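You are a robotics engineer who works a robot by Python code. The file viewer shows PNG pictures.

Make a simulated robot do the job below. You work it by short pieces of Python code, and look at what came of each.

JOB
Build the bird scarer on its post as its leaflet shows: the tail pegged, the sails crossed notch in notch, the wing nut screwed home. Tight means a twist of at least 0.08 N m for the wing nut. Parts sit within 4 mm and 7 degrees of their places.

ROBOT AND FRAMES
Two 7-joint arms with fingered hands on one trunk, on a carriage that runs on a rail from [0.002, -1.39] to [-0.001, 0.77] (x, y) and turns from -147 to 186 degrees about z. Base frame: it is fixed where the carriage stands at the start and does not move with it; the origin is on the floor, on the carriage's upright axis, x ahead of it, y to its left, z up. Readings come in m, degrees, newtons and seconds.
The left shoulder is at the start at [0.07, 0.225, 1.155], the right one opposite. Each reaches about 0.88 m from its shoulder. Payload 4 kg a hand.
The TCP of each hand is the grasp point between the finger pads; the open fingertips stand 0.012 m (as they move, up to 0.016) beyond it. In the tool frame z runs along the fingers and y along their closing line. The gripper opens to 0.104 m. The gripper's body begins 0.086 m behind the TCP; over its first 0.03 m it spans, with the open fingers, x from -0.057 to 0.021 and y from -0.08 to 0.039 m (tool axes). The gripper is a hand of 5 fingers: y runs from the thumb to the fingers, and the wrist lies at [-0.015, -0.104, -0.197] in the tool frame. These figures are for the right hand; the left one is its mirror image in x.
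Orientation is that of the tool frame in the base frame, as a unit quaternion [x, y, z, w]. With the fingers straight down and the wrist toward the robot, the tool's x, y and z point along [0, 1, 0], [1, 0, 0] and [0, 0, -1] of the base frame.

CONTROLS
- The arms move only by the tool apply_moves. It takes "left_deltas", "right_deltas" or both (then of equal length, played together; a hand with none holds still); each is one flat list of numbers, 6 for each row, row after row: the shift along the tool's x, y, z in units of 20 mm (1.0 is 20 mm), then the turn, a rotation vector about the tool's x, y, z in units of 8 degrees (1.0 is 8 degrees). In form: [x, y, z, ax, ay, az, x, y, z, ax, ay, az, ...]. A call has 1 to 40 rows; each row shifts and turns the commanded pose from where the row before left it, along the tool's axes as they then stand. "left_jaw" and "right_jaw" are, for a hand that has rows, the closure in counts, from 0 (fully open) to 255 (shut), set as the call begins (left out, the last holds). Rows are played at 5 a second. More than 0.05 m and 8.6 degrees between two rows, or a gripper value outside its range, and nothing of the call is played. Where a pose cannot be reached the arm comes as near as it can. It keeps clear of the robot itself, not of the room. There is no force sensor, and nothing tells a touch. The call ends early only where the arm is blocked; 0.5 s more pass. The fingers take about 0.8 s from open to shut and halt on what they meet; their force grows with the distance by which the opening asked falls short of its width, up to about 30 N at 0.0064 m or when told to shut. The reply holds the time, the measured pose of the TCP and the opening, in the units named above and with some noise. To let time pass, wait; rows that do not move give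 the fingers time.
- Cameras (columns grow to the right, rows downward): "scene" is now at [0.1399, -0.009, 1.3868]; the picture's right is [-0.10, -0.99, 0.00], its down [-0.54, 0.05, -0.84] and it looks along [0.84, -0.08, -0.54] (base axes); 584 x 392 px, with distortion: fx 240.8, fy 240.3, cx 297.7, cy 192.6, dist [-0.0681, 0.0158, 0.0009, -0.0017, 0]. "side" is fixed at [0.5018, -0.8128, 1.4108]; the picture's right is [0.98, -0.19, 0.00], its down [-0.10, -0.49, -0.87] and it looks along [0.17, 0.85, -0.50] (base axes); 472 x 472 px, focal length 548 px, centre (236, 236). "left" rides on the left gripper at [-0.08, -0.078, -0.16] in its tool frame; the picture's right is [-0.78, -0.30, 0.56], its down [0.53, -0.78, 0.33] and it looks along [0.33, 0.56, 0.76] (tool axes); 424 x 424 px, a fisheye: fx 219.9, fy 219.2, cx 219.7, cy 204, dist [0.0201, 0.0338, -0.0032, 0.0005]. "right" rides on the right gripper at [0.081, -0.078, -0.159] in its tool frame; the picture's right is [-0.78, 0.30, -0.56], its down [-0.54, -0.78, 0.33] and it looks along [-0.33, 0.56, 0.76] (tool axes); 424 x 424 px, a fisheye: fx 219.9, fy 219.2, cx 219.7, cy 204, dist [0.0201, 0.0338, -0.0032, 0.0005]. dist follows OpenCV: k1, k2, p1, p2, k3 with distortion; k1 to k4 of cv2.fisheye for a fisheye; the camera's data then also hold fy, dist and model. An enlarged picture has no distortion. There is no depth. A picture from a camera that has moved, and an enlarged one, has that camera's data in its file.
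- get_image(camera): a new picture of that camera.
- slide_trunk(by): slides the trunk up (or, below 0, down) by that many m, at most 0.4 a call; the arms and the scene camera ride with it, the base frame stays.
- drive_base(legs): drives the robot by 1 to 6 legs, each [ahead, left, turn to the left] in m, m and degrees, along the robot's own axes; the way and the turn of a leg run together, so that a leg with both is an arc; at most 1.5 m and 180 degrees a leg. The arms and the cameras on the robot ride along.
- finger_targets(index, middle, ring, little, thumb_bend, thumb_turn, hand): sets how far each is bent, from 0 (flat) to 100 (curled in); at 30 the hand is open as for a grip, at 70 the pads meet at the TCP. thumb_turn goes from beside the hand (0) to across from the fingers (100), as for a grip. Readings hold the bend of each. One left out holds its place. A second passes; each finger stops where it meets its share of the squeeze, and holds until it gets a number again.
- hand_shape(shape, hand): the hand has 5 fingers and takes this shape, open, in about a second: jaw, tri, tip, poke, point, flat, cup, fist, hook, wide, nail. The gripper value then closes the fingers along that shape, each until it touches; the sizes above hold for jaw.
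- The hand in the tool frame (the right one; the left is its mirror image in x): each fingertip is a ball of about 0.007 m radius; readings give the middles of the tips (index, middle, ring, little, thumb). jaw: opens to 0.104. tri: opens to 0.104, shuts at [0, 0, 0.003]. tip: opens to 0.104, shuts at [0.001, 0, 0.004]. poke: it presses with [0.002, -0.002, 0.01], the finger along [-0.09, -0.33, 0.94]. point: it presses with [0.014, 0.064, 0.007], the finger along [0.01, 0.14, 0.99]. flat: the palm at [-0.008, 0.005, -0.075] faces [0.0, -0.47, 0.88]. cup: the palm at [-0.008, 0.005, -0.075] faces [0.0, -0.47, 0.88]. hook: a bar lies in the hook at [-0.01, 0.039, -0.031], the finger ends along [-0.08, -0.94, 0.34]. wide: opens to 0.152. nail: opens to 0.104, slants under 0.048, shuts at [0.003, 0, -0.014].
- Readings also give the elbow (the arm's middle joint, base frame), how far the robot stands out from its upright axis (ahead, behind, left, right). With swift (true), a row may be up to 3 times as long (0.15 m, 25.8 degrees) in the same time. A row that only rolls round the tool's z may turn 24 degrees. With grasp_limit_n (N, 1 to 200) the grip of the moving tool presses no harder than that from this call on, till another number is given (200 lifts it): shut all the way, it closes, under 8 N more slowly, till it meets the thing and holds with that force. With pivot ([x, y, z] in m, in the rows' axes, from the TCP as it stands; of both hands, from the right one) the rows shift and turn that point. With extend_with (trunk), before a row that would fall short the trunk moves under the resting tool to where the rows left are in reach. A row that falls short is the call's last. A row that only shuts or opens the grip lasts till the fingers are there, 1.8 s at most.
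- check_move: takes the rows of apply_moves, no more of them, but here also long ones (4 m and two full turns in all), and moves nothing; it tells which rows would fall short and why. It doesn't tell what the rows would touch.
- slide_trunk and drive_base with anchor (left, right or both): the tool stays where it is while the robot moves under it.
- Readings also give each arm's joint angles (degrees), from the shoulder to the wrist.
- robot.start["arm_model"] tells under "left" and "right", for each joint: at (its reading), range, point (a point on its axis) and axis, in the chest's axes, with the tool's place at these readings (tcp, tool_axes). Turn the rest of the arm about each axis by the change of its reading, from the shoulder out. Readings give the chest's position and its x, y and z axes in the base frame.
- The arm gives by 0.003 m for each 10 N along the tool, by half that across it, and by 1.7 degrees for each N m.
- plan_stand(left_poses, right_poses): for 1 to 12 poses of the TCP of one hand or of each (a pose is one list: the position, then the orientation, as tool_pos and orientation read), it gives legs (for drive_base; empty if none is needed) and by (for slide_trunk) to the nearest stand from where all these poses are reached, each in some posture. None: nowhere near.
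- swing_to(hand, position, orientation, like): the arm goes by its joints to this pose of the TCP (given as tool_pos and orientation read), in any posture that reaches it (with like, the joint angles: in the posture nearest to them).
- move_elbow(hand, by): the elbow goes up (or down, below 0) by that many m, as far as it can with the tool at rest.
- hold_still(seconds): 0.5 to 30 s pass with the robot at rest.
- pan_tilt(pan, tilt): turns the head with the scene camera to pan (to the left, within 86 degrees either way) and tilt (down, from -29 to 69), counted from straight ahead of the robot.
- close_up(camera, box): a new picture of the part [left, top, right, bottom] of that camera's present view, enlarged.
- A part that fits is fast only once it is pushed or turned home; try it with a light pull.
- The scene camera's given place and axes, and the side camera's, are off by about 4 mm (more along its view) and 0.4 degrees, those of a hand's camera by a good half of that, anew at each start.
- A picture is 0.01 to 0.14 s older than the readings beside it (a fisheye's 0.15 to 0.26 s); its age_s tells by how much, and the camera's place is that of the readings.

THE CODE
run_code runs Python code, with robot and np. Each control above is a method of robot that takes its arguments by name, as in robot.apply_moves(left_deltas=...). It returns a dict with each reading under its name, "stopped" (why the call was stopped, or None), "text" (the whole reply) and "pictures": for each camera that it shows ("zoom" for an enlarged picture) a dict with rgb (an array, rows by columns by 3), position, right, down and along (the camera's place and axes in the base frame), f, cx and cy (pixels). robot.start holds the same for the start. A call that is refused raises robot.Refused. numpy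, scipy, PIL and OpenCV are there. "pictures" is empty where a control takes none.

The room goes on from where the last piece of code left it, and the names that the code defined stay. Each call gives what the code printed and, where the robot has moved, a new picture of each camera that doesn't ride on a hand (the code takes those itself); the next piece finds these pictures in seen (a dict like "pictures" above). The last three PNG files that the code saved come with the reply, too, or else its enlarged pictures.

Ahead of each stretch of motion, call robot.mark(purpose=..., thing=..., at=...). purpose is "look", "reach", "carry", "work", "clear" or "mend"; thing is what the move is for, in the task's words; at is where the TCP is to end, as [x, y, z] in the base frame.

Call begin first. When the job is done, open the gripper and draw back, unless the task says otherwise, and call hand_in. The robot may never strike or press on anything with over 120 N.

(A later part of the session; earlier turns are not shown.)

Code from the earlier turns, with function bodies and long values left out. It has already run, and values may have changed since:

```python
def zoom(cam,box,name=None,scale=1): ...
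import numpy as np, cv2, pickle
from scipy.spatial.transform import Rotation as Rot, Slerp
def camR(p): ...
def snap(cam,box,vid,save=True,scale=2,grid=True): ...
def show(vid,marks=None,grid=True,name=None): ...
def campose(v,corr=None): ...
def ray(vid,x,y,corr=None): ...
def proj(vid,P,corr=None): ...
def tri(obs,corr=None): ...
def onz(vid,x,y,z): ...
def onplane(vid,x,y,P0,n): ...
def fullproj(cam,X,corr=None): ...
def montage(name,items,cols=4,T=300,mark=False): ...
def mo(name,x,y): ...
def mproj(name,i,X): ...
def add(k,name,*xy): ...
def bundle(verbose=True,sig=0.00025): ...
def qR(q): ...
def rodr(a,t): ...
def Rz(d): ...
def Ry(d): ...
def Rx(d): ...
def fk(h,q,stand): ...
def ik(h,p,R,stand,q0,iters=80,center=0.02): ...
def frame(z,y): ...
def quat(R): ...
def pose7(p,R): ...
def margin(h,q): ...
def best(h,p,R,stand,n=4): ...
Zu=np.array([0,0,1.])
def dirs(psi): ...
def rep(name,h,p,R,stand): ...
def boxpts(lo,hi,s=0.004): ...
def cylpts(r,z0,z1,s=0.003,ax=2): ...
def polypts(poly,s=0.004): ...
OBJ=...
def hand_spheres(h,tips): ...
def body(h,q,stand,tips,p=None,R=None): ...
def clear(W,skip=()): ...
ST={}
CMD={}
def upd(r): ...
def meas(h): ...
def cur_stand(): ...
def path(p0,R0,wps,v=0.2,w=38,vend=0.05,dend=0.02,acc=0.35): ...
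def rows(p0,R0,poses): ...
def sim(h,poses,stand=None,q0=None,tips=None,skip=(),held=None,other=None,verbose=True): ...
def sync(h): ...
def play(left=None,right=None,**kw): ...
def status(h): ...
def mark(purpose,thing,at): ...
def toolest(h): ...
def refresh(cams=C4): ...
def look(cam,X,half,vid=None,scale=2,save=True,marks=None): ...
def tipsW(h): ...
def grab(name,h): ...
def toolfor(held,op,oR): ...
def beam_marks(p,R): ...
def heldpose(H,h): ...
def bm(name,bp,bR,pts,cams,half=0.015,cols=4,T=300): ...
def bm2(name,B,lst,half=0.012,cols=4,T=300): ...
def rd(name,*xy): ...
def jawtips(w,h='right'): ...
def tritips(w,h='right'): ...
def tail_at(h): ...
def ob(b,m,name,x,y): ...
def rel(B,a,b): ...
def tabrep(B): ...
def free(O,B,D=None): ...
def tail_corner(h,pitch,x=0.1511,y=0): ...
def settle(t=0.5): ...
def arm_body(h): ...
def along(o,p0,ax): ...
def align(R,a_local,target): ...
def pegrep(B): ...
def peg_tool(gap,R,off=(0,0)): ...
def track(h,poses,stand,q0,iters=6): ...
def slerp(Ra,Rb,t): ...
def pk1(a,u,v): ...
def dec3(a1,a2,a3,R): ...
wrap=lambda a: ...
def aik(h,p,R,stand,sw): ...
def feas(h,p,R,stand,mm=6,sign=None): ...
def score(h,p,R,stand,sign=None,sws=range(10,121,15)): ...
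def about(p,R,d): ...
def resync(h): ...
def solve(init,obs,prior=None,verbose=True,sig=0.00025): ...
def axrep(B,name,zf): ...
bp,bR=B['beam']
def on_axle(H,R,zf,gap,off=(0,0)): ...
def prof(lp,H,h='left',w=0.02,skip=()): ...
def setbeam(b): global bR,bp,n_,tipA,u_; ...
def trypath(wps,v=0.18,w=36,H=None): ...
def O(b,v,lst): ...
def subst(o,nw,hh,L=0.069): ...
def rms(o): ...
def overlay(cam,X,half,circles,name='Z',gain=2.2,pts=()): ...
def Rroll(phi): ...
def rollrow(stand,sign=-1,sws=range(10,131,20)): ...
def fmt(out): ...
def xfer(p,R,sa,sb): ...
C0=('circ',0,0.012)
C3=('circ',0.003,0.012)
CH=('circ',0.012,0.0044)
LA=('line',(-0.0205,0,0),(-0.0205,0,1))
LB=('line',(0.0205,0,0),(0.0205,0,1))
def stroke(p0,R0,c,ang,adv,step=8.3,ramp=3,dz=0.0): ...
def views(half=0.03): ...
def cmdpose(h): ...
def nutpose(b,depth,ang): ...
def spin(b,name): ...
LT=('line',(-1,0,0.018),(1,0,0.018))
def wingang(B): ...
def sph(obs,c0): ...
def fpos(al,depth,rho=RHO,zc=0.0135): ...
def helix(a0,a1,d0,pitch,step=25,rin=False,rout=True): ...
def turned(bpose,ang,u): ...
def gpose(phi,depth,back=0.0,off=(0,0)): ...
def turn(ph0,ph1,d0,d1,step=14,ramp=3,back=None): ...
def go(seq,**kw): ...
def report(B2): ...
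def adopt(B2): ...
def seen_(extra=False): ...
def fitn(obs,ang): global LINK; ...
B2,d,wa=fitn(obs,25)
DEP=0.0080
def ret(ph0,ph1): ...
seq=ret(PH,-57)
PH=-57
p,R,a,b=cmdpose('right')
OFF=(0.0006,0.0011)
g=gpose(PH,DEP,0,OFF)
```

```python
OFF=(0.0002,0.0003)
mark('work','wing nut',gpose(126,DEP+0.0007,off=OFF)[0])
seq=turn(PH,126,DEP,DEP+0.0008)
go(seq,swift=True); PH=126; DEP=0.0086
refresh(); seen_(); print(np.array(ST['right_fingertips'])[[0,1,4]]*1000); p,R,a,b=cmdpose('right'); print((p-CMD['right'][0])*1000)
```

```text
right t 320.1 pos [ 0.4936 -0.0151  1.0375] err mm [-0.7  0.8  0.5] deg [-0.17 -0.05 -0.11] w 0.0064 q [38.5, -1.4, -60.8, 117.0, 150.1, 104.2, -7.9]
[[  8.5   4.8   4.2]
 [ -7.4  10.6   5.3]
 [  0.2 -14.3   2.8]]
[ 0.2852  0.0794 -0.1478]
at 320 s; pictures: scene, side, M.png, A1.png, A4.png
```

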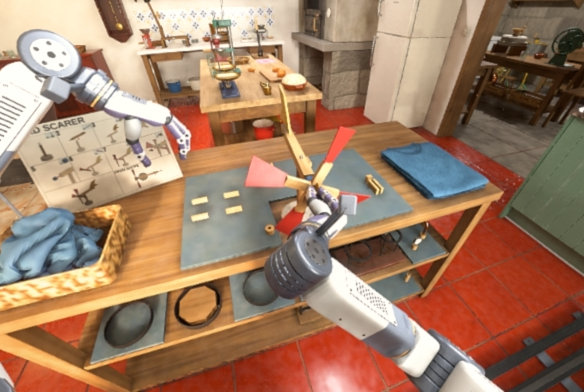

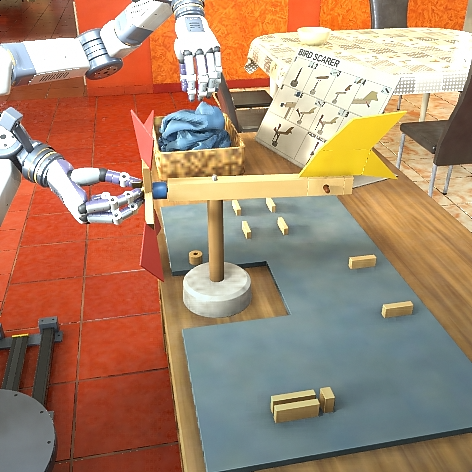

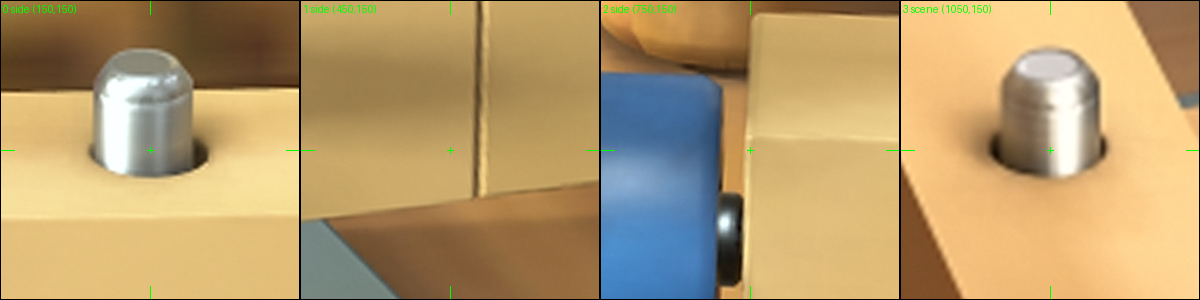

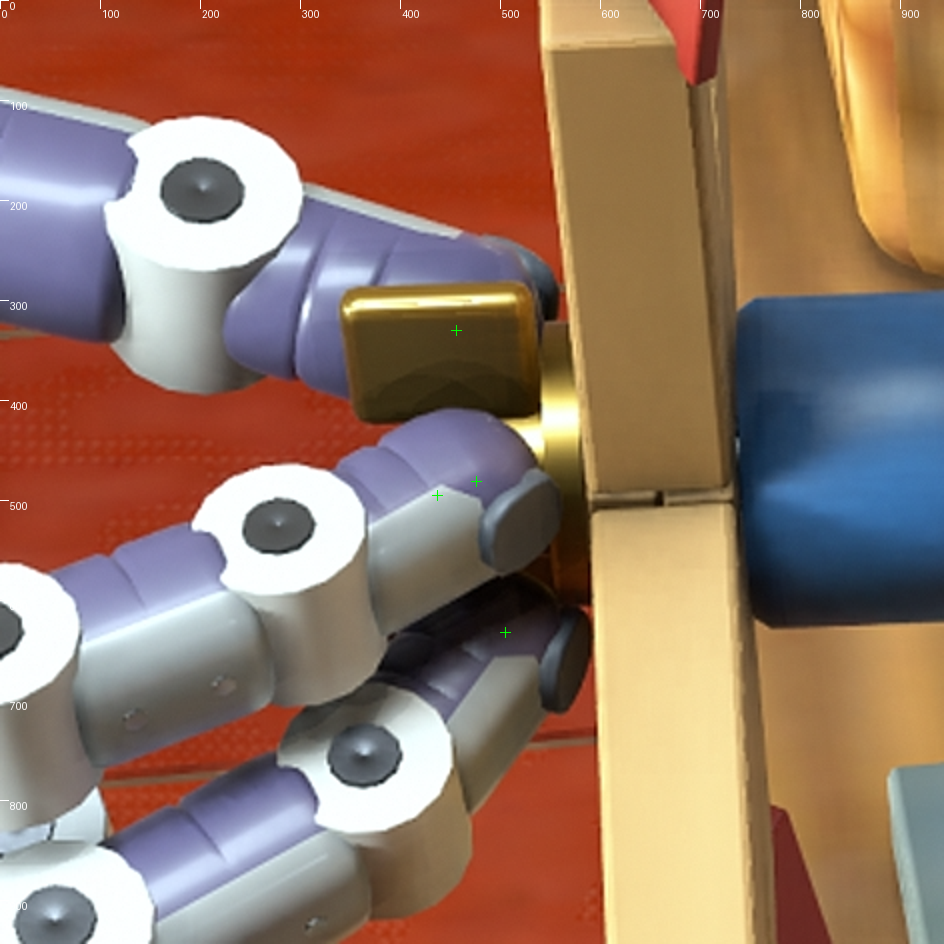

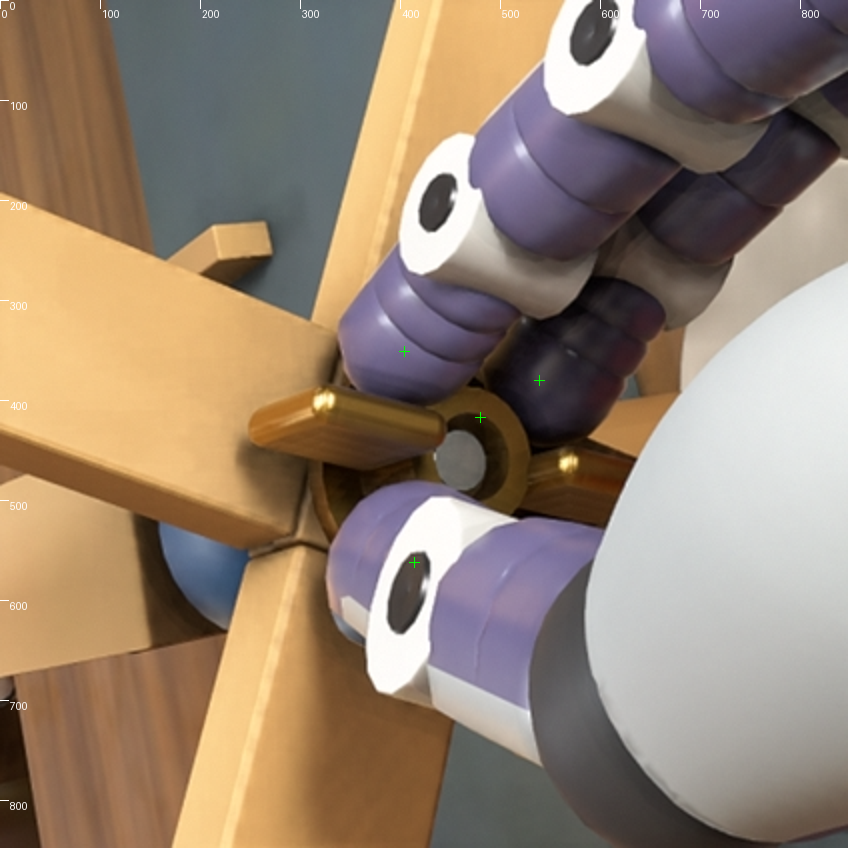

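```python
mark('clear','wing nut',CMD['right'][0])
play(right=[CMD['right']],right_jaw=140)
refresh(); seen_()
```

```text
right t 321.8 pos [ 0.4938 -0.0157  1.0367] err mm [-0.5  0.2 -0.3] deg [ 0.   -0.08 -0.3 ] w 0.0474 q [38.5, -1.4, -60.7, 116.9, 150.1, 104.0, -7.9]
at 322 s; pictures: scene, side, M.png, A1.png, A4.png
```

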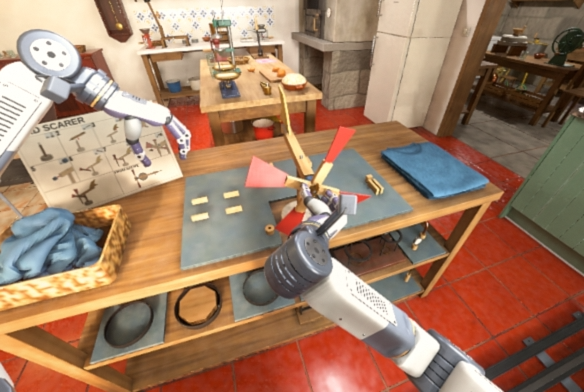

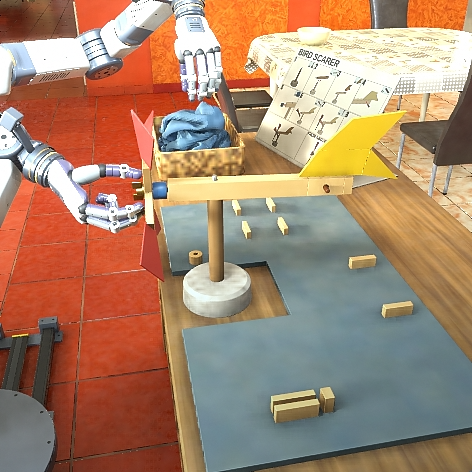

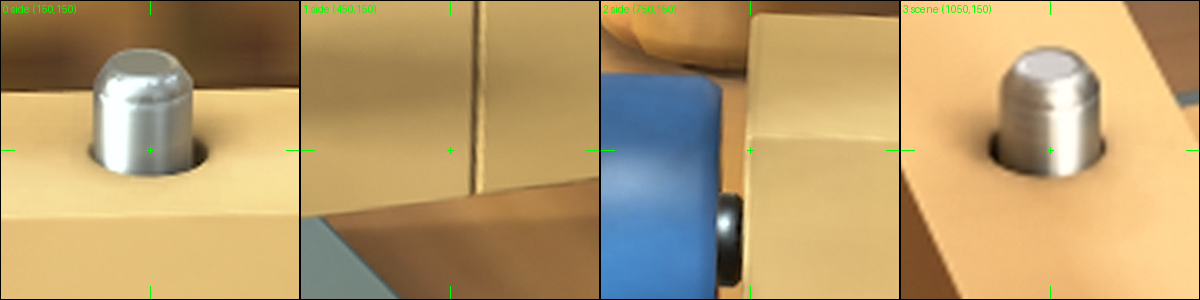

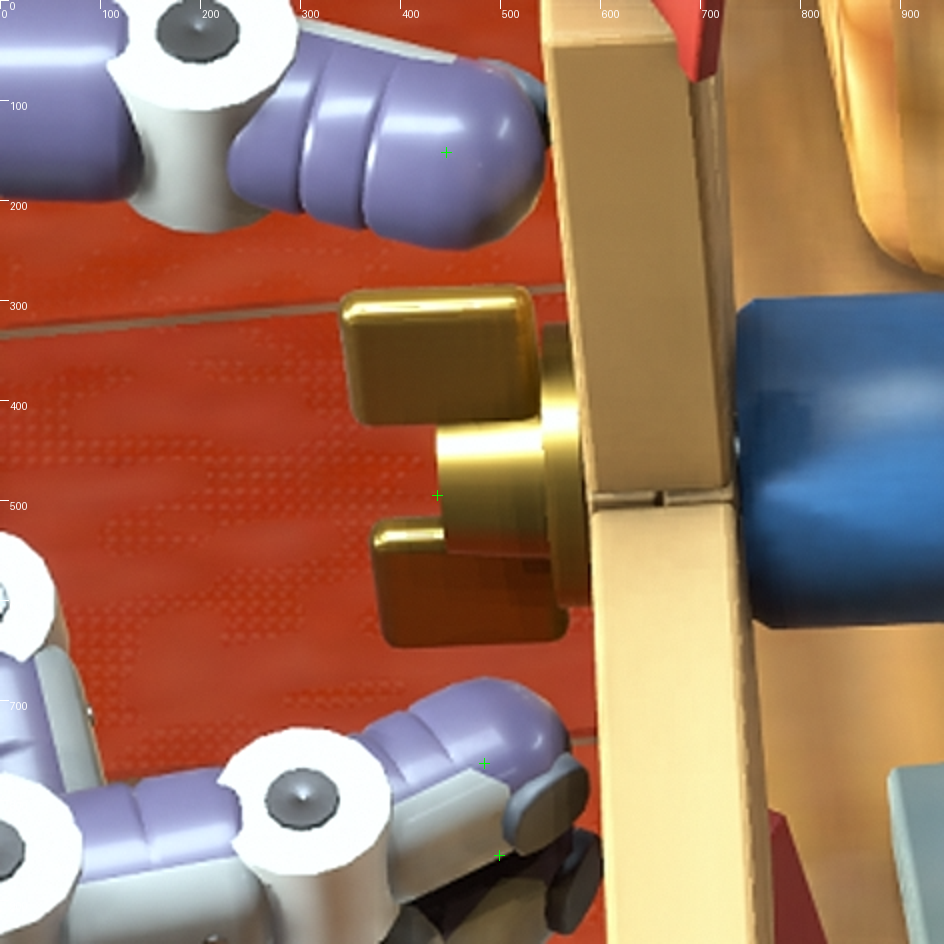

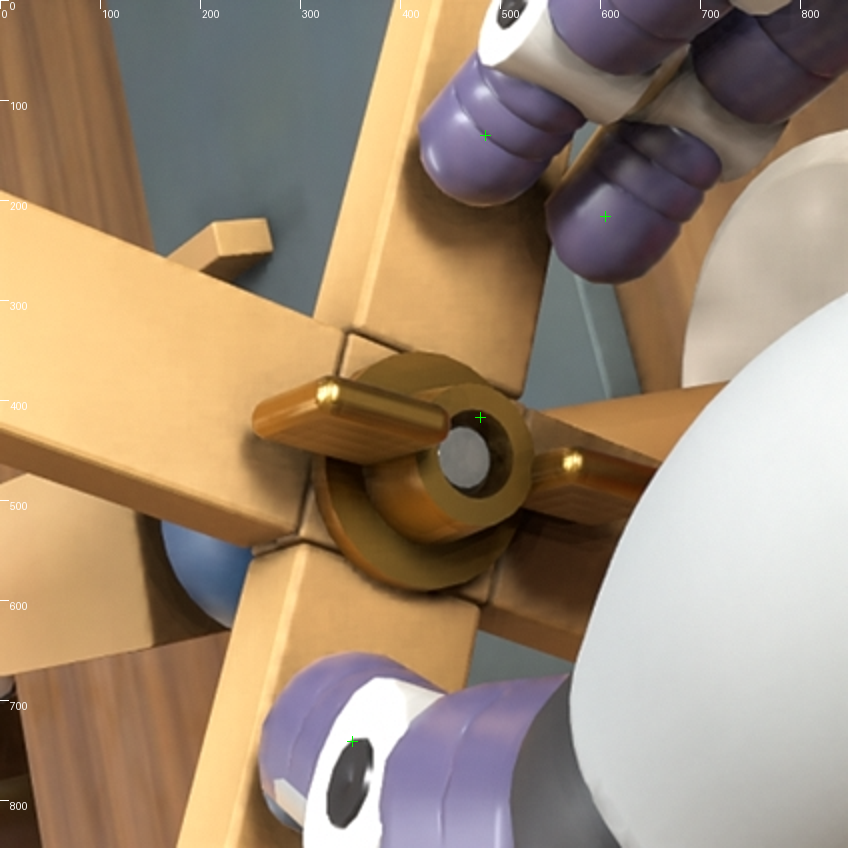

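```python
obs=rd('M',(148,155),(476,195),(750,139),(1048,152))
obs+=O('nut','A4',[(C3,425,590),(C3,329,480),(C3,425,352),(C0,314,470),(CH,513,456),(CH,478,410),(CH,475,497)])
obs+=O('nut','A1',[(LT,342,350),(LT,375,600),(LB,440,288),(LA,470,645)])
B2,d,wa=fitn(obs,18)
```

```text
res mm [0.39 0.16 0.24 0.07 0.13 0.08 0.06 0.11 0.3  0.01 0.21 0.08 0.02 0.11 0.1 ]
 cams {'right': [-0.6, 0.3, -0.6], 'scene': [-0.0, -0.2, 0.1], 'side': [0.0, 0.0, 0.0]}
  beam [ 0.6197 -0.0227  1.0346] ypr [-4.47  0.93  0.93] d [ 0.1 -0.1 -0.1] [ 0.3  0.2 -1.8] sd [0.2  0.39 0.24] [0.68 0.1  0.19]
  nut [ 0.5064 -0.0138  1.0364] ypr [-91.6  -72.09  86.98] d [-0.  -0.   0.7] [ 0.  0. -1.] sd [30.   30.    0.24] [20. 20.  1.]
depth 7.936320083193935 wing 16.95679487063619
at 322 s; pictures: none, as the robot has not moved
```

```python
setbeam(B2['beam']); OBJ['nut']=('nut',)+B2['nut']; DEP=0.0083; OFF=(-0.0006,0.0003)
def regrip(ph1=-57,lim=15):
    global PH
    p,R,a,b=cmdpose('right'); CMD['right']=(p,R)
    seq=ret(PH,ph1); mark('reach','wing nut',seq[-1][0]); go(seq,swift=True); PH=ph1
    p,R,a,b=cmdpose('right'); CMD['right']=(p,R); g=gpose(PH,DEP,0,OFF)
    play(right=[g],right_jaw=243,grasp_limit_n=lim)
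    T=np.array(ST['right_fingertips'])[[0,1,4]]*1000; print(T)
    return 4<T[0,1]<14 and 8<T[1,1]<16.5 and -16<T[2,1]<-7
def stroke(ph1=126,adv=0.00063):
    global PH,DEP
    mark('work','wing nut',gpose(ph1,DEP+adv,off=OFF)[0])
    go(turn(PH,ph1,DEP,DEP+adv),swift=True); PH=ph1; DEP+=adv
    print(np.array(ST['right_fingertips'])[[0,1,4]]*1000)
ok=regrip(); print(ok)
if ok: stroke()
refresh(); seen_()
```

```text
right t 325.1 pos [ 0.4928 -0.0135  1.036 ] err mm [-1.2  0.6 -0.4] deg [ 0.11 -0.13  0.06] w 0.0474 q [87.2, 33.4, -117.2, 116.4, 110.7, 51.6, -97.1]
right t 325.8 pos [ 0.4939 -0.014   1.0356] err mm [-0.1  0.1 -0.8] deg [ 0.19 -0.11 -0.02] w 0.0119 q [87.3, 33.4, -117.1, 116.5, 110.9, 51.5, -97.0]
[[  8.7  12.1   4.6]
 [ -8.5  13.4   4.2]
 [  0.3 -14.5   2.5]]
True
right t 330.2 pos [ 0.4936 -0.0131  1.0379] err mm [-1.2 -0.2  0.6] deg [-0.19 -0.03 -0.09] w 0.0076 q [41.3, -1.6, -63.2, 115.8, 151.0, 107.6, -4.9]
[[  9.1   6.    2.9]
 [ -8.6  13.8   4.6]
 [ -2.  -11.9   2. ]]
at 330 s; pictures: scene, side, M.png, A1.png, A4.png
```

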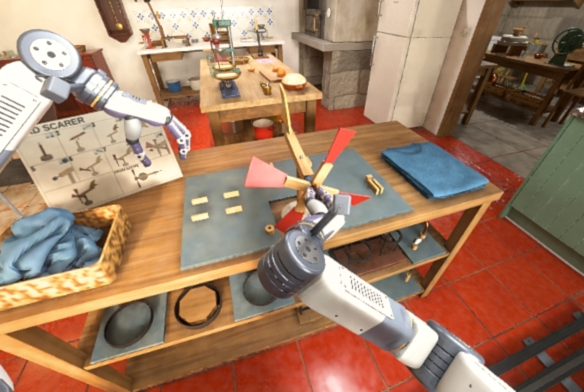

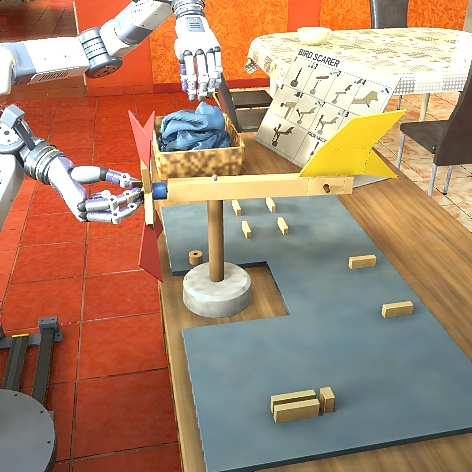

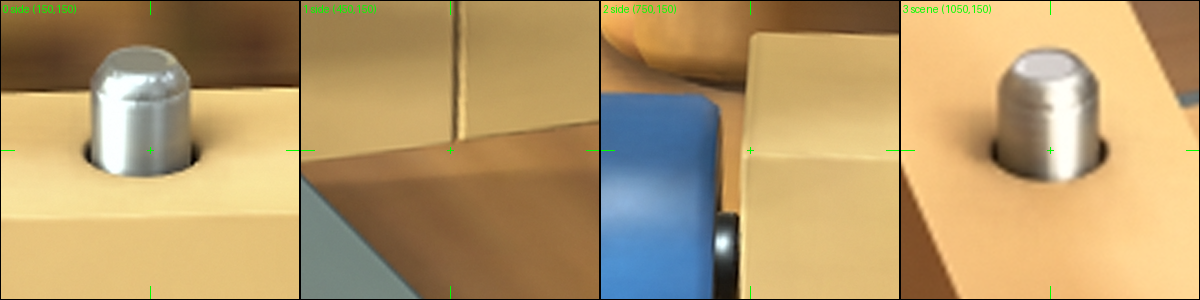

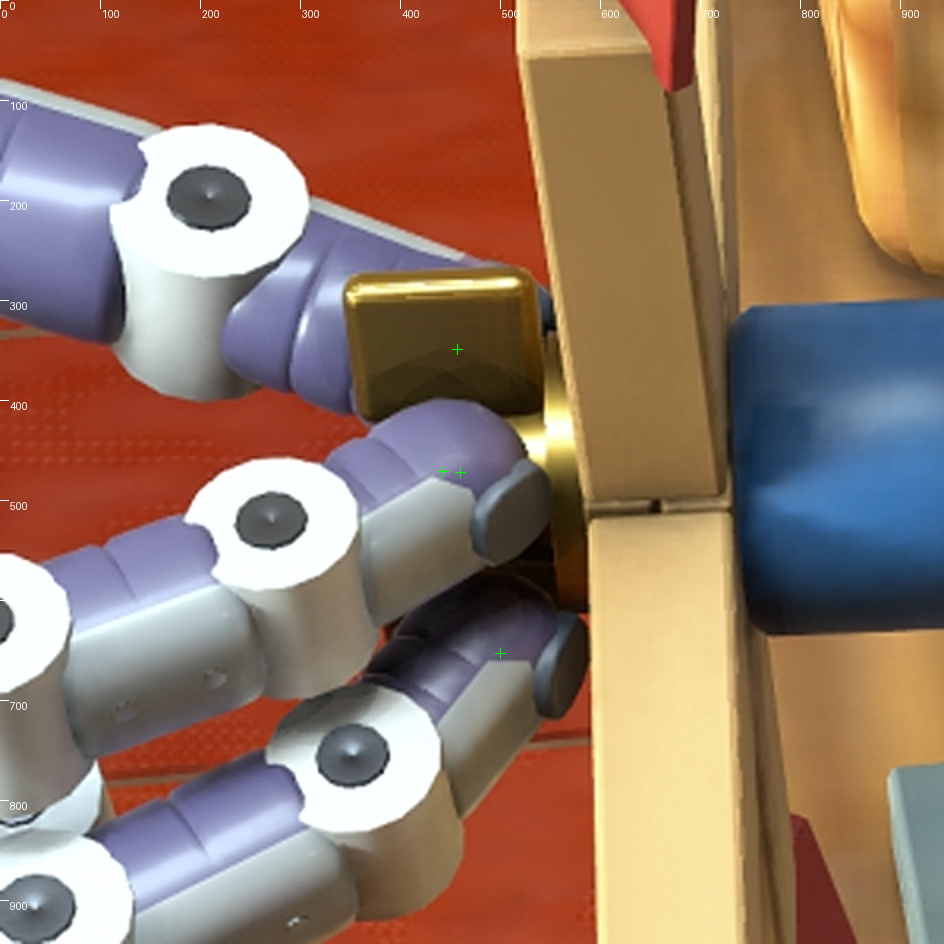

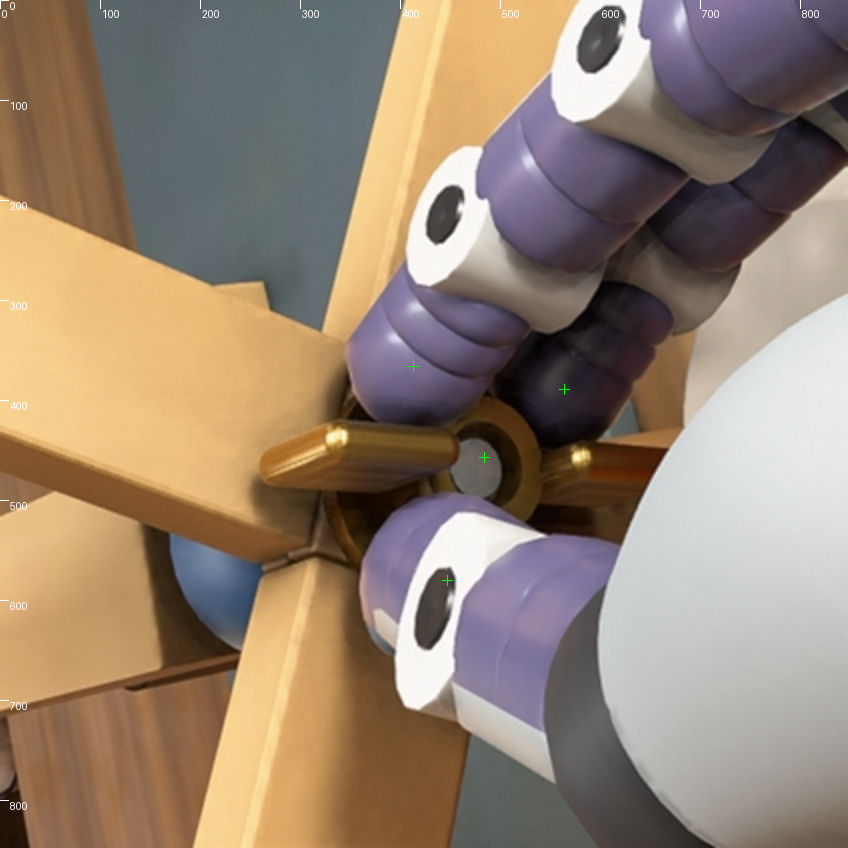

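```python
mark('clear','wing nut',CMD['right'][0])
play(right=[CMD['right']],right_jaw=140)
refresh(); seen_()
```

```text
right t 331.8 pos [ 0.4936 -0.0129  1.0378] err mm [-1.2 -0.   0.5] deg [-0.43 -0.05 -0.02] w 0.0465 q [41.3, -1.6, -63.2, 115.8, 150.9, 107.5, -5.0]
at 332 s; pictures: scene, side, M.png, A1.png, A4.png
```

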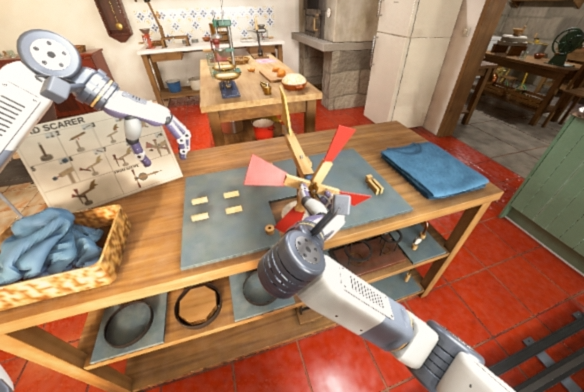

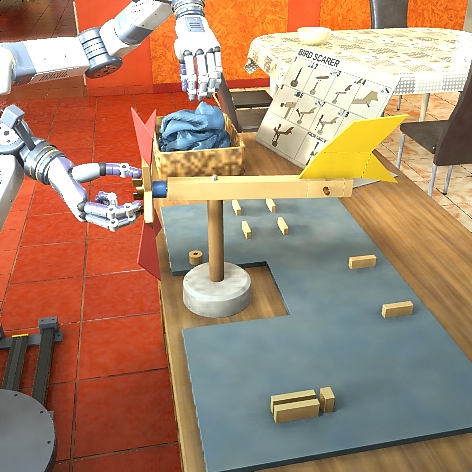

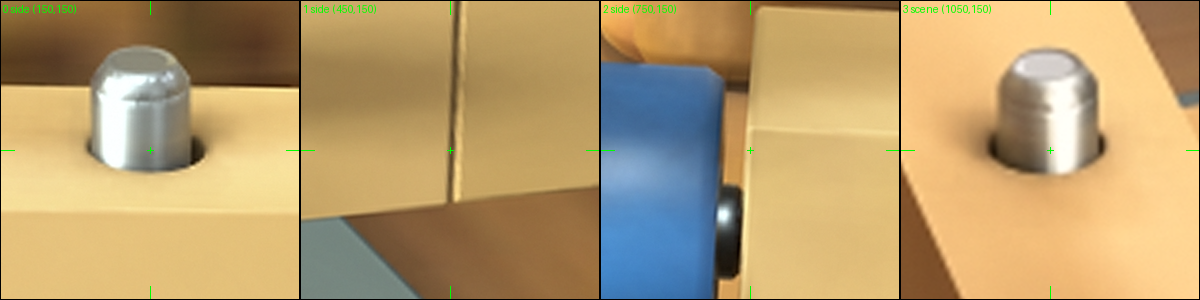

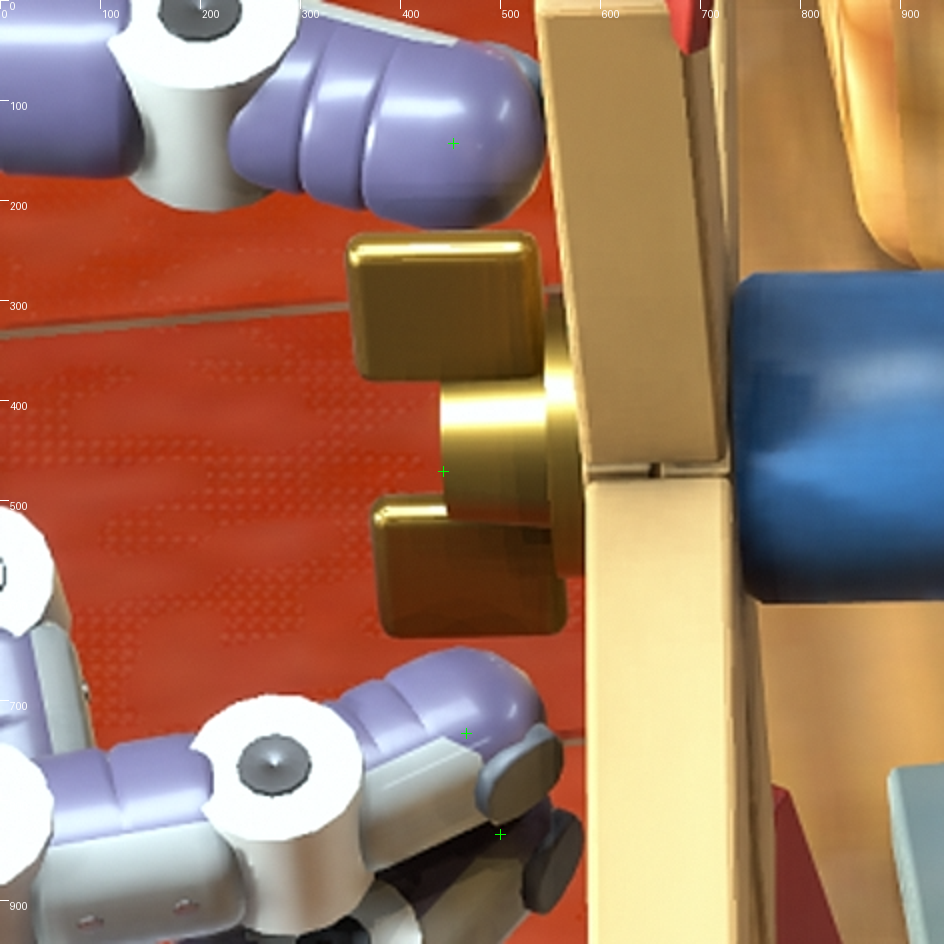

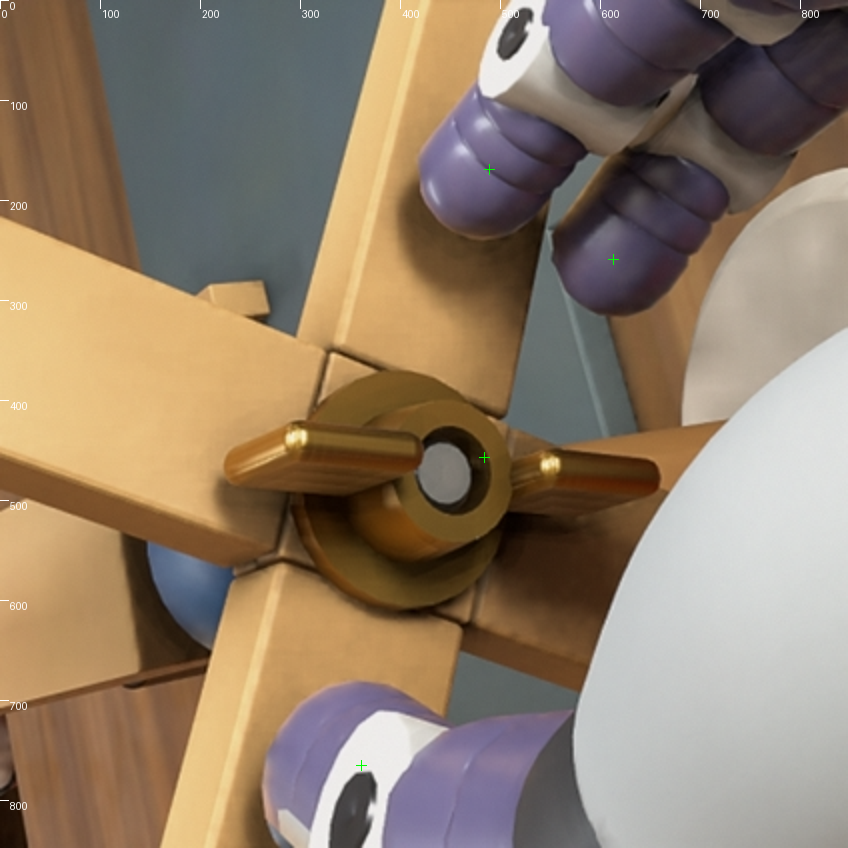

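```python
obs=rd('M',(145,151),(453,203),(751,129),(1047,150))
obs+=O('nut','A4',[(C3,405,609),(C3,308,500),(C3,405,371),(C0,293,490),(CH,491,472),(CH,455,426),(CH,452,516)])
obs+=O('nut','A1',[(LT,349,300),(LT,374,590),(LB,440,233),(LA,470,637)])
B2,d,wa=fitn(obs,9)
print([j['range'] for j in robot.start['arm_model']['right']['joints']] if 'joints' in robot.start['arm_model']['right'] else robot.start['arm_model']['right'])
```

```text
res mm [0.42 0.18 0.2  0.07 0.05 0.17 0.05 0.17 0.44 0.09 0.02 0.02 0.06 0.06 0.07]
 cams {'right': [-0.8, 0.4, -0.7], 'scene': [-0.0, -0.2, 0.1], 'side': [0.0, 0.0, 0.0]}
  beam [ 0.6194 -0.0228  1.0347] ypr [-5.13  1.94  0.73] d [-0.3 -0.1  0.2] [-0.2  1.  -0.7] sd [0.2  0.39 0.24] [0.68 0.1  0.19]
  nut [ 0.507  -0.0127  1.0386] ypr [-83.29 -80.61  78.  ] d [-0.  -0.   0.4] [-0.  -0.  -0.5] sd [30.   30.    0.24] [20.   20.    1.12]
depth 8.5708606052404 wing 8.459833624993218
{'at': [75.6, 56.82, -36.6, 124.14, -108.02, 109.36, -128.37], 'range': [[-66.0, 170.0], [-23.0, 147.0], [-147.0, 147.0], [2.0, 144.0], [-164.0, 164.0], [-115.0, 115.0], [-172.0, 172.0]], 'point': [[0.07, -0.155, 0.0], [0.07, -0.225, 0.0], [0.124, -0.3104, -0.0139], [0.2639, -0.503, -0.0332], [0.3077, -0.4375, 0.0351], [0.366, -0.2765, 0.1694], [0.3991, -0.2765, 0.1255]], 'axis': [[0.0, -1.0, 0.0], [-0.2487, 0.0, -0.9686], [0.5301, -0.8369, -0.1361], [-0.5025, -0.4394, 0.7446], [0.2678, 0.7398, 0.6173], [-0.6263, 0.6205, -0.4719], [0.6019, 0.0002, -0.7986]], 'slides': [False, False, False, False, False, False, False], 'tcp': [0.4705, -0.2615, -0.0278], 'tool_axes': [[-0.0003, 1.0, 0.0], [1.0, 0.0003, 0.0001], [0.0001, 0.0, -1.0]]}
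at 332 s; pictures: none, as the robot has not moved
```

```python
setbeam(B2['beam']); OBJ['nut']=('nut',)+B2['nut']; DEP=0.0085; OFF=(-0.0002,-0.0003)
def stroke(ph1=126,adv=0.00063,dyaw=0.0,dz=0.0):
    global PH,DEP
    seq=turn(PH,ph1,DEP,DEP+adv); n=len(seq); out=[]
    for i,(p,R) in enumerate(seq):
        t=(i+1)/n; t=t*t*(3-2*t); Q=rodr(Zu,np.radians(dyaw*t)); out.append((bp+Q@(p-bp)+Zu*dz*t,Q@R))
    mark('work','wing nut',out[-1][0])
    go(out,swift=True); PH=ph1; DEP+=adv
    Q=rodr(Zu,np.radians(dyaw)); setbeam((bp,Q@bR))
    print(np.array(ST['right_fingertips'])[[0,1,4]]*1000)
ok=regrip(-65); print(ok)
if ok: stroke(126,0.0007,dyaw=2.0,dz=-0.0005)
refresh(); seen_()
```

```text
right t 335.0 pos [ 0.4928 -0.013   1.0391] err mm [-1.3 -0.5  0.7] deg [ 0.07 -0.36 -0.16] w 0.0463 q [88.2, 34.8, -115.2, 118.3, 115.9, 44.8, -106.6]
right t 335.7 pos [ 0.4929 -0.013   1.0391] err mm [-1.2 -0.5  0.7] deg [ 0.08 -0.16 -0.29] w 0.0124 q [88.2, 34.8, -115.1, 118.3, 115.9, 44.9, -106.5]
[[  8.8  12.8   4.1]
 [ -9.2  13.9   3.7]
 [  0.2 -15.6   2.3]]
True
right t 339.9 pos [ 0.4934 -0.0144  1.0396] err mm [-1.3  1.2  0.9] deg [0.49 0.05 0.11] w 0.0076 q [40.8, -1.4, -61.4, 116.9, 152.8, 107.0, -7.0]
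[[ 7.6  7.   3.5]
 [-7.9 12.1  4. ]
 [ 1.4 -8.   2. ]]
at 340 s; pictures: scene, side, M.png, A1.png, A4.png
```

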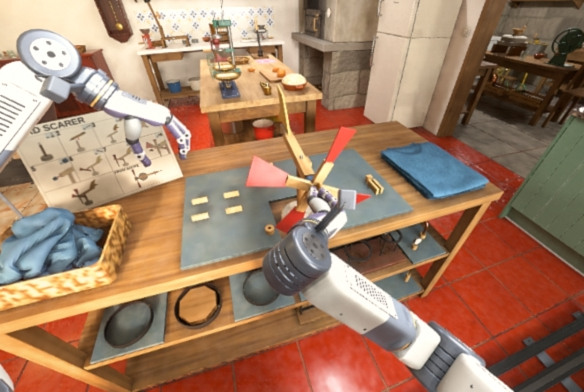

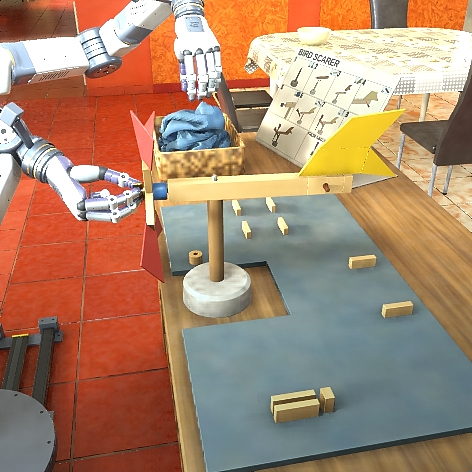

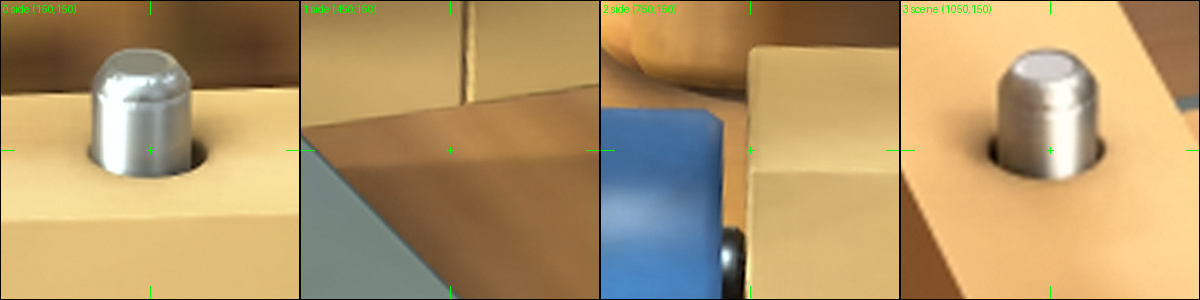

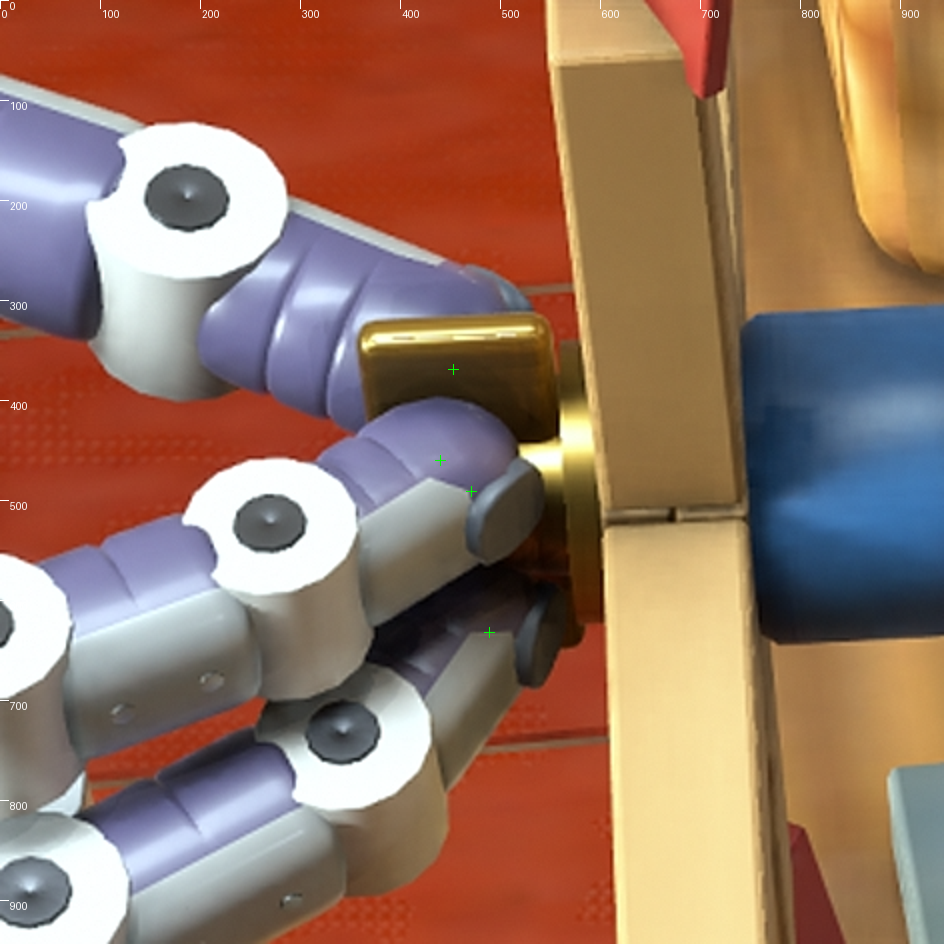

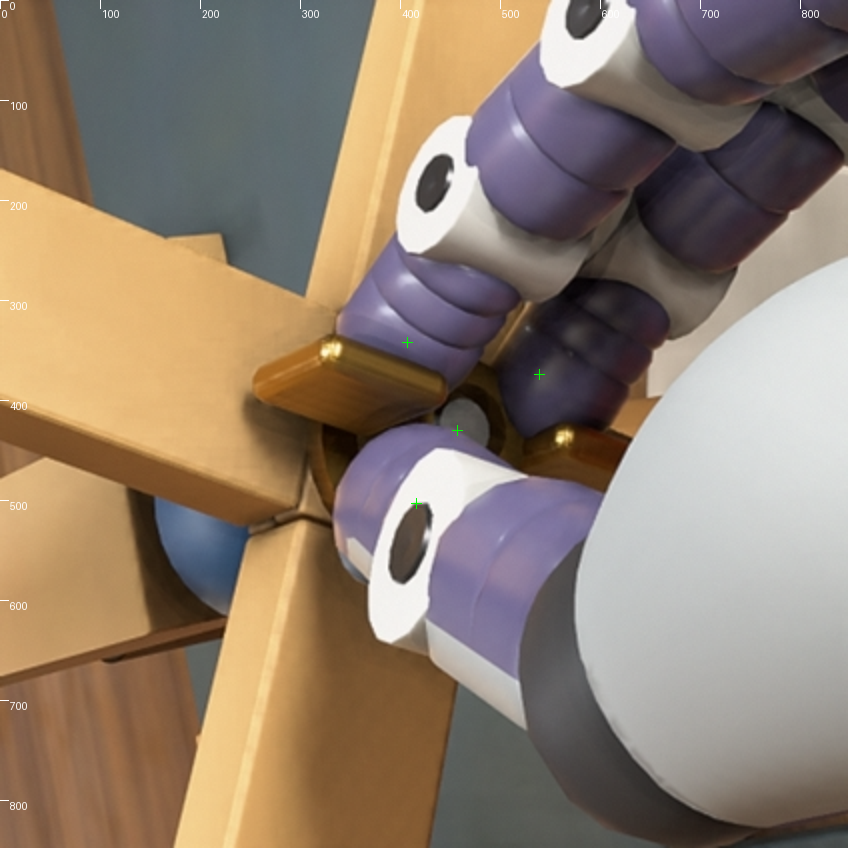

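```python
mark('clear','wing nut',CMD['right'][0])
play(right=[CMD['right']],right_jaw=140)
refresh(); seen_()
```

```text
right t 341.8 pos [ 0.495  -0.0153  1.0392] err mm [0.3 0.3 0.5] deg [0.13 0.06 0.12] w 0.0468 q [40.9, -1.5, -61.4, 116.7, 152.7, 106.7, -7.2]
at 342 s; pictures: scene, side, M.png, A1.png, A4.png
```

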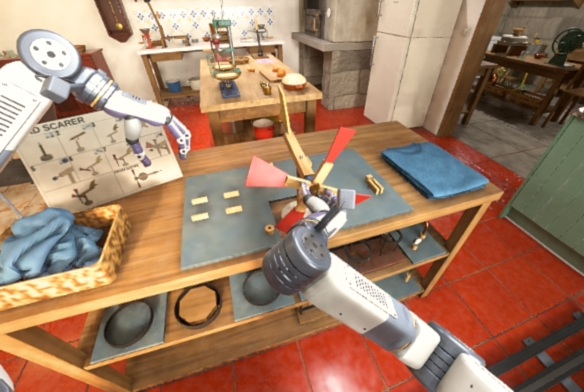

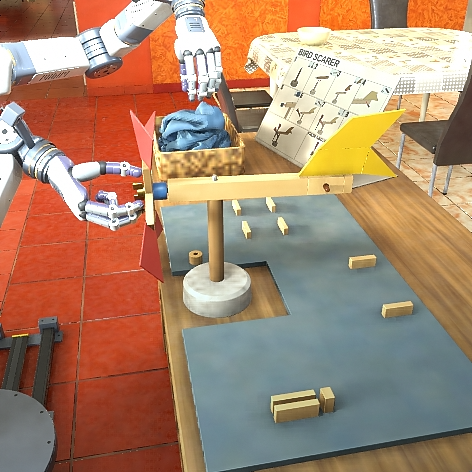

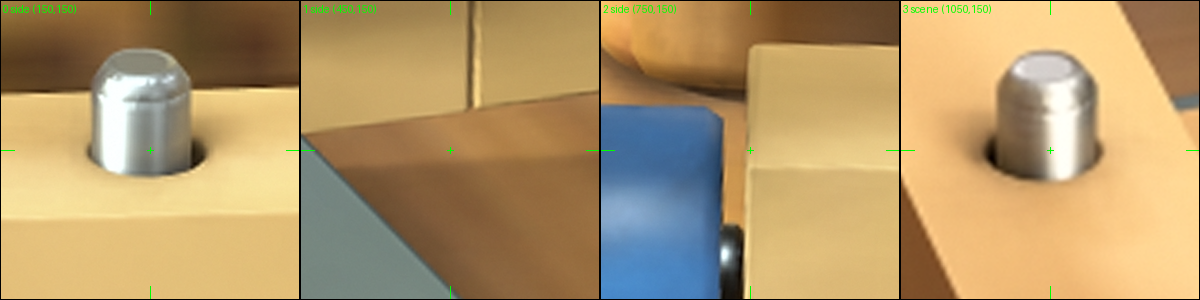

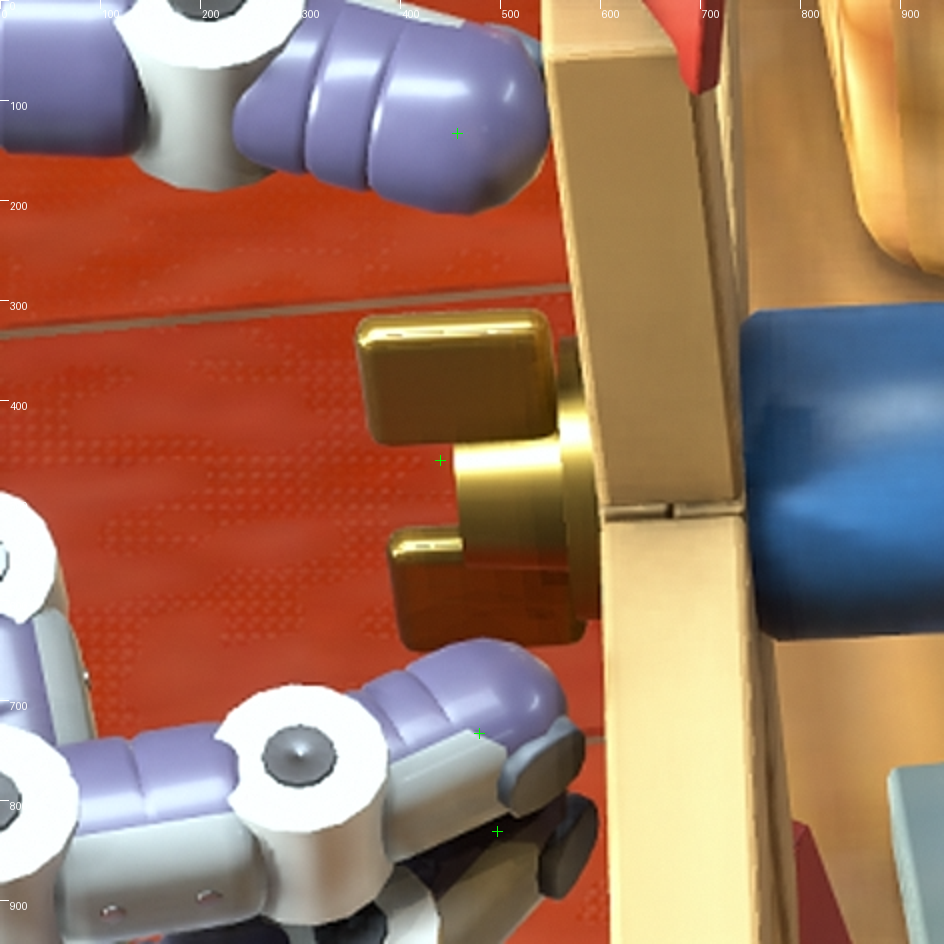

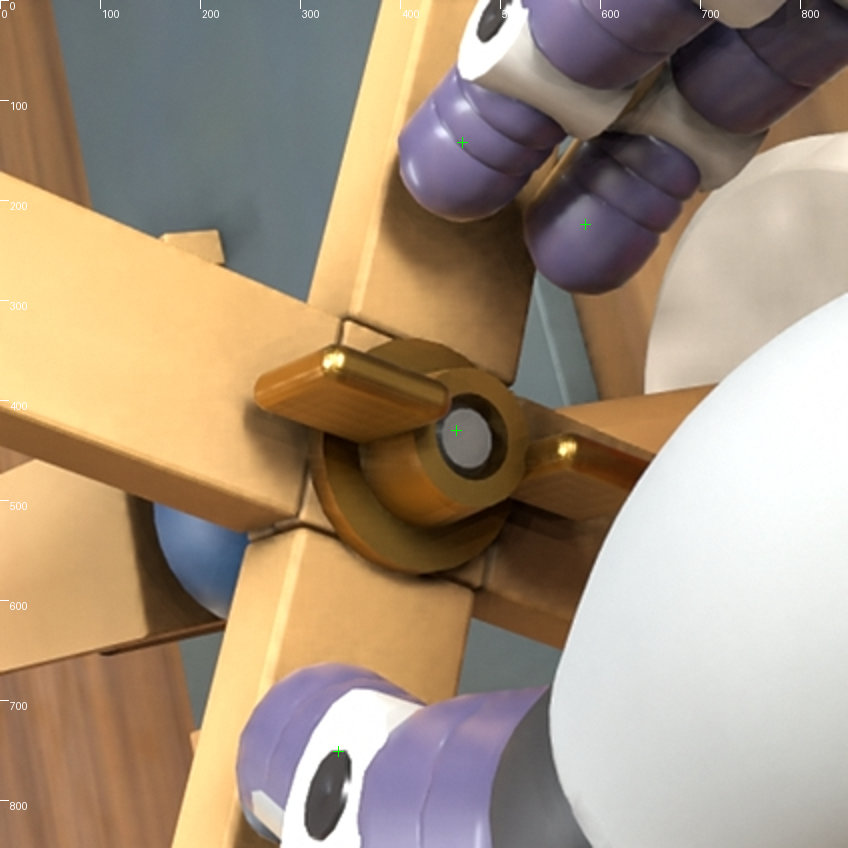

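```python
obs=rd('M',(146,155),(473,110),(748,169),(1045,155))
obs+=O('nut','A4',[(C3,425,573),(C3,324,460),(C3,420,338),(C0,309,455),(CH,507,439),(CH,471,393),(CH,469,480)])
obs+=O('nut','A1',[(LT,361,370),(LT,393,610),(LB,450,312),(LA,490,648),(C3,563,440),(C3,571,600)])
B2,d,wa=fitn(obs,21)
```

```text
res mm [0.34 0.2  0.18 0.12 0.07 0.04 0.04 0.13 0.26 0.02 0.07 0.03 0.12 0.12 0.13 0.01 0.09]
 cams {'right': [-0.4, 0.8, -0.5], 'scene': [-0.0, -0.3, 0.1], 'side': [0.0, 0.0, 0.0]}
  beam [ 0.6197 -0.023   1.0346] ypr [-3.97  0.59  0.78] d [ 0.3 -0.2 -0.1] [ 0.1 -1.4 -0.8] sd [0.2  0.39 0.24] [0.68 0.1  0.19]
  nut [ 0.5079 -0.0152  1.0357] ypr [-92.46 -68.75  88.38] d [ 0.   0.  -0.3] [ 0.  -0.  -0.5] sd [30.   30.    0.21] [20.   20.    0.97]
depth 9.462991475261973 wing 20.463164553014643
at 342 s; pictures: none, as the robot has not moved
```

```python
setbeam(B2['beam']); OBJ['nut']=('nut',)+B2['nut']; DEP=0.0098; OFF=(-0.0002,0.0002)
ok=regrip(-59); print(ok)
if ok: stroke(126,0.0008,dyaw=1.0)
refresh(); seen_()
```

```text
right t 345.0 pos [ 0.4942 -0.0155  1.0363] err mm [-1.3 -0.3  0.6] deg [-0.09 -0.3  -0.07] w 0.0468 q [87.9, 34.1, -116.9, 116.4, 109.9, 49.4, -97.5]
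right t 346.5 pos [ 0.4953 -0.015   1.0365] err mm [-0.2  0.2  0.8] deg [ 0.09 -0.28  0.11] w 0.0081 q [88.0, 34.1, -116.8, 116.2, 109.7, 49.3, -97.0]
[[  8.9   8.5   4. ]
 [ -9.9  12.    4.3]
 [ -1.5 -12.1   1.9]]
True
right t 350.5 pos [ 0.496  -0.0166  1.038 ] err mm [-0.3 -0.5  1.5] deg [ 0.08 -0.1  -0.11] w 0.0086 q [38.9, -1.5, -60.9, 116.5, 150.4, 104.1, -7.4]
[[  8.1   8.4   2.7]
 [ -9.9  12.    4.3]
 [ -0.5 -11.8   3. ]]
at 350 s; pictures: scene, side, M.png, A1.png, A4.png
```

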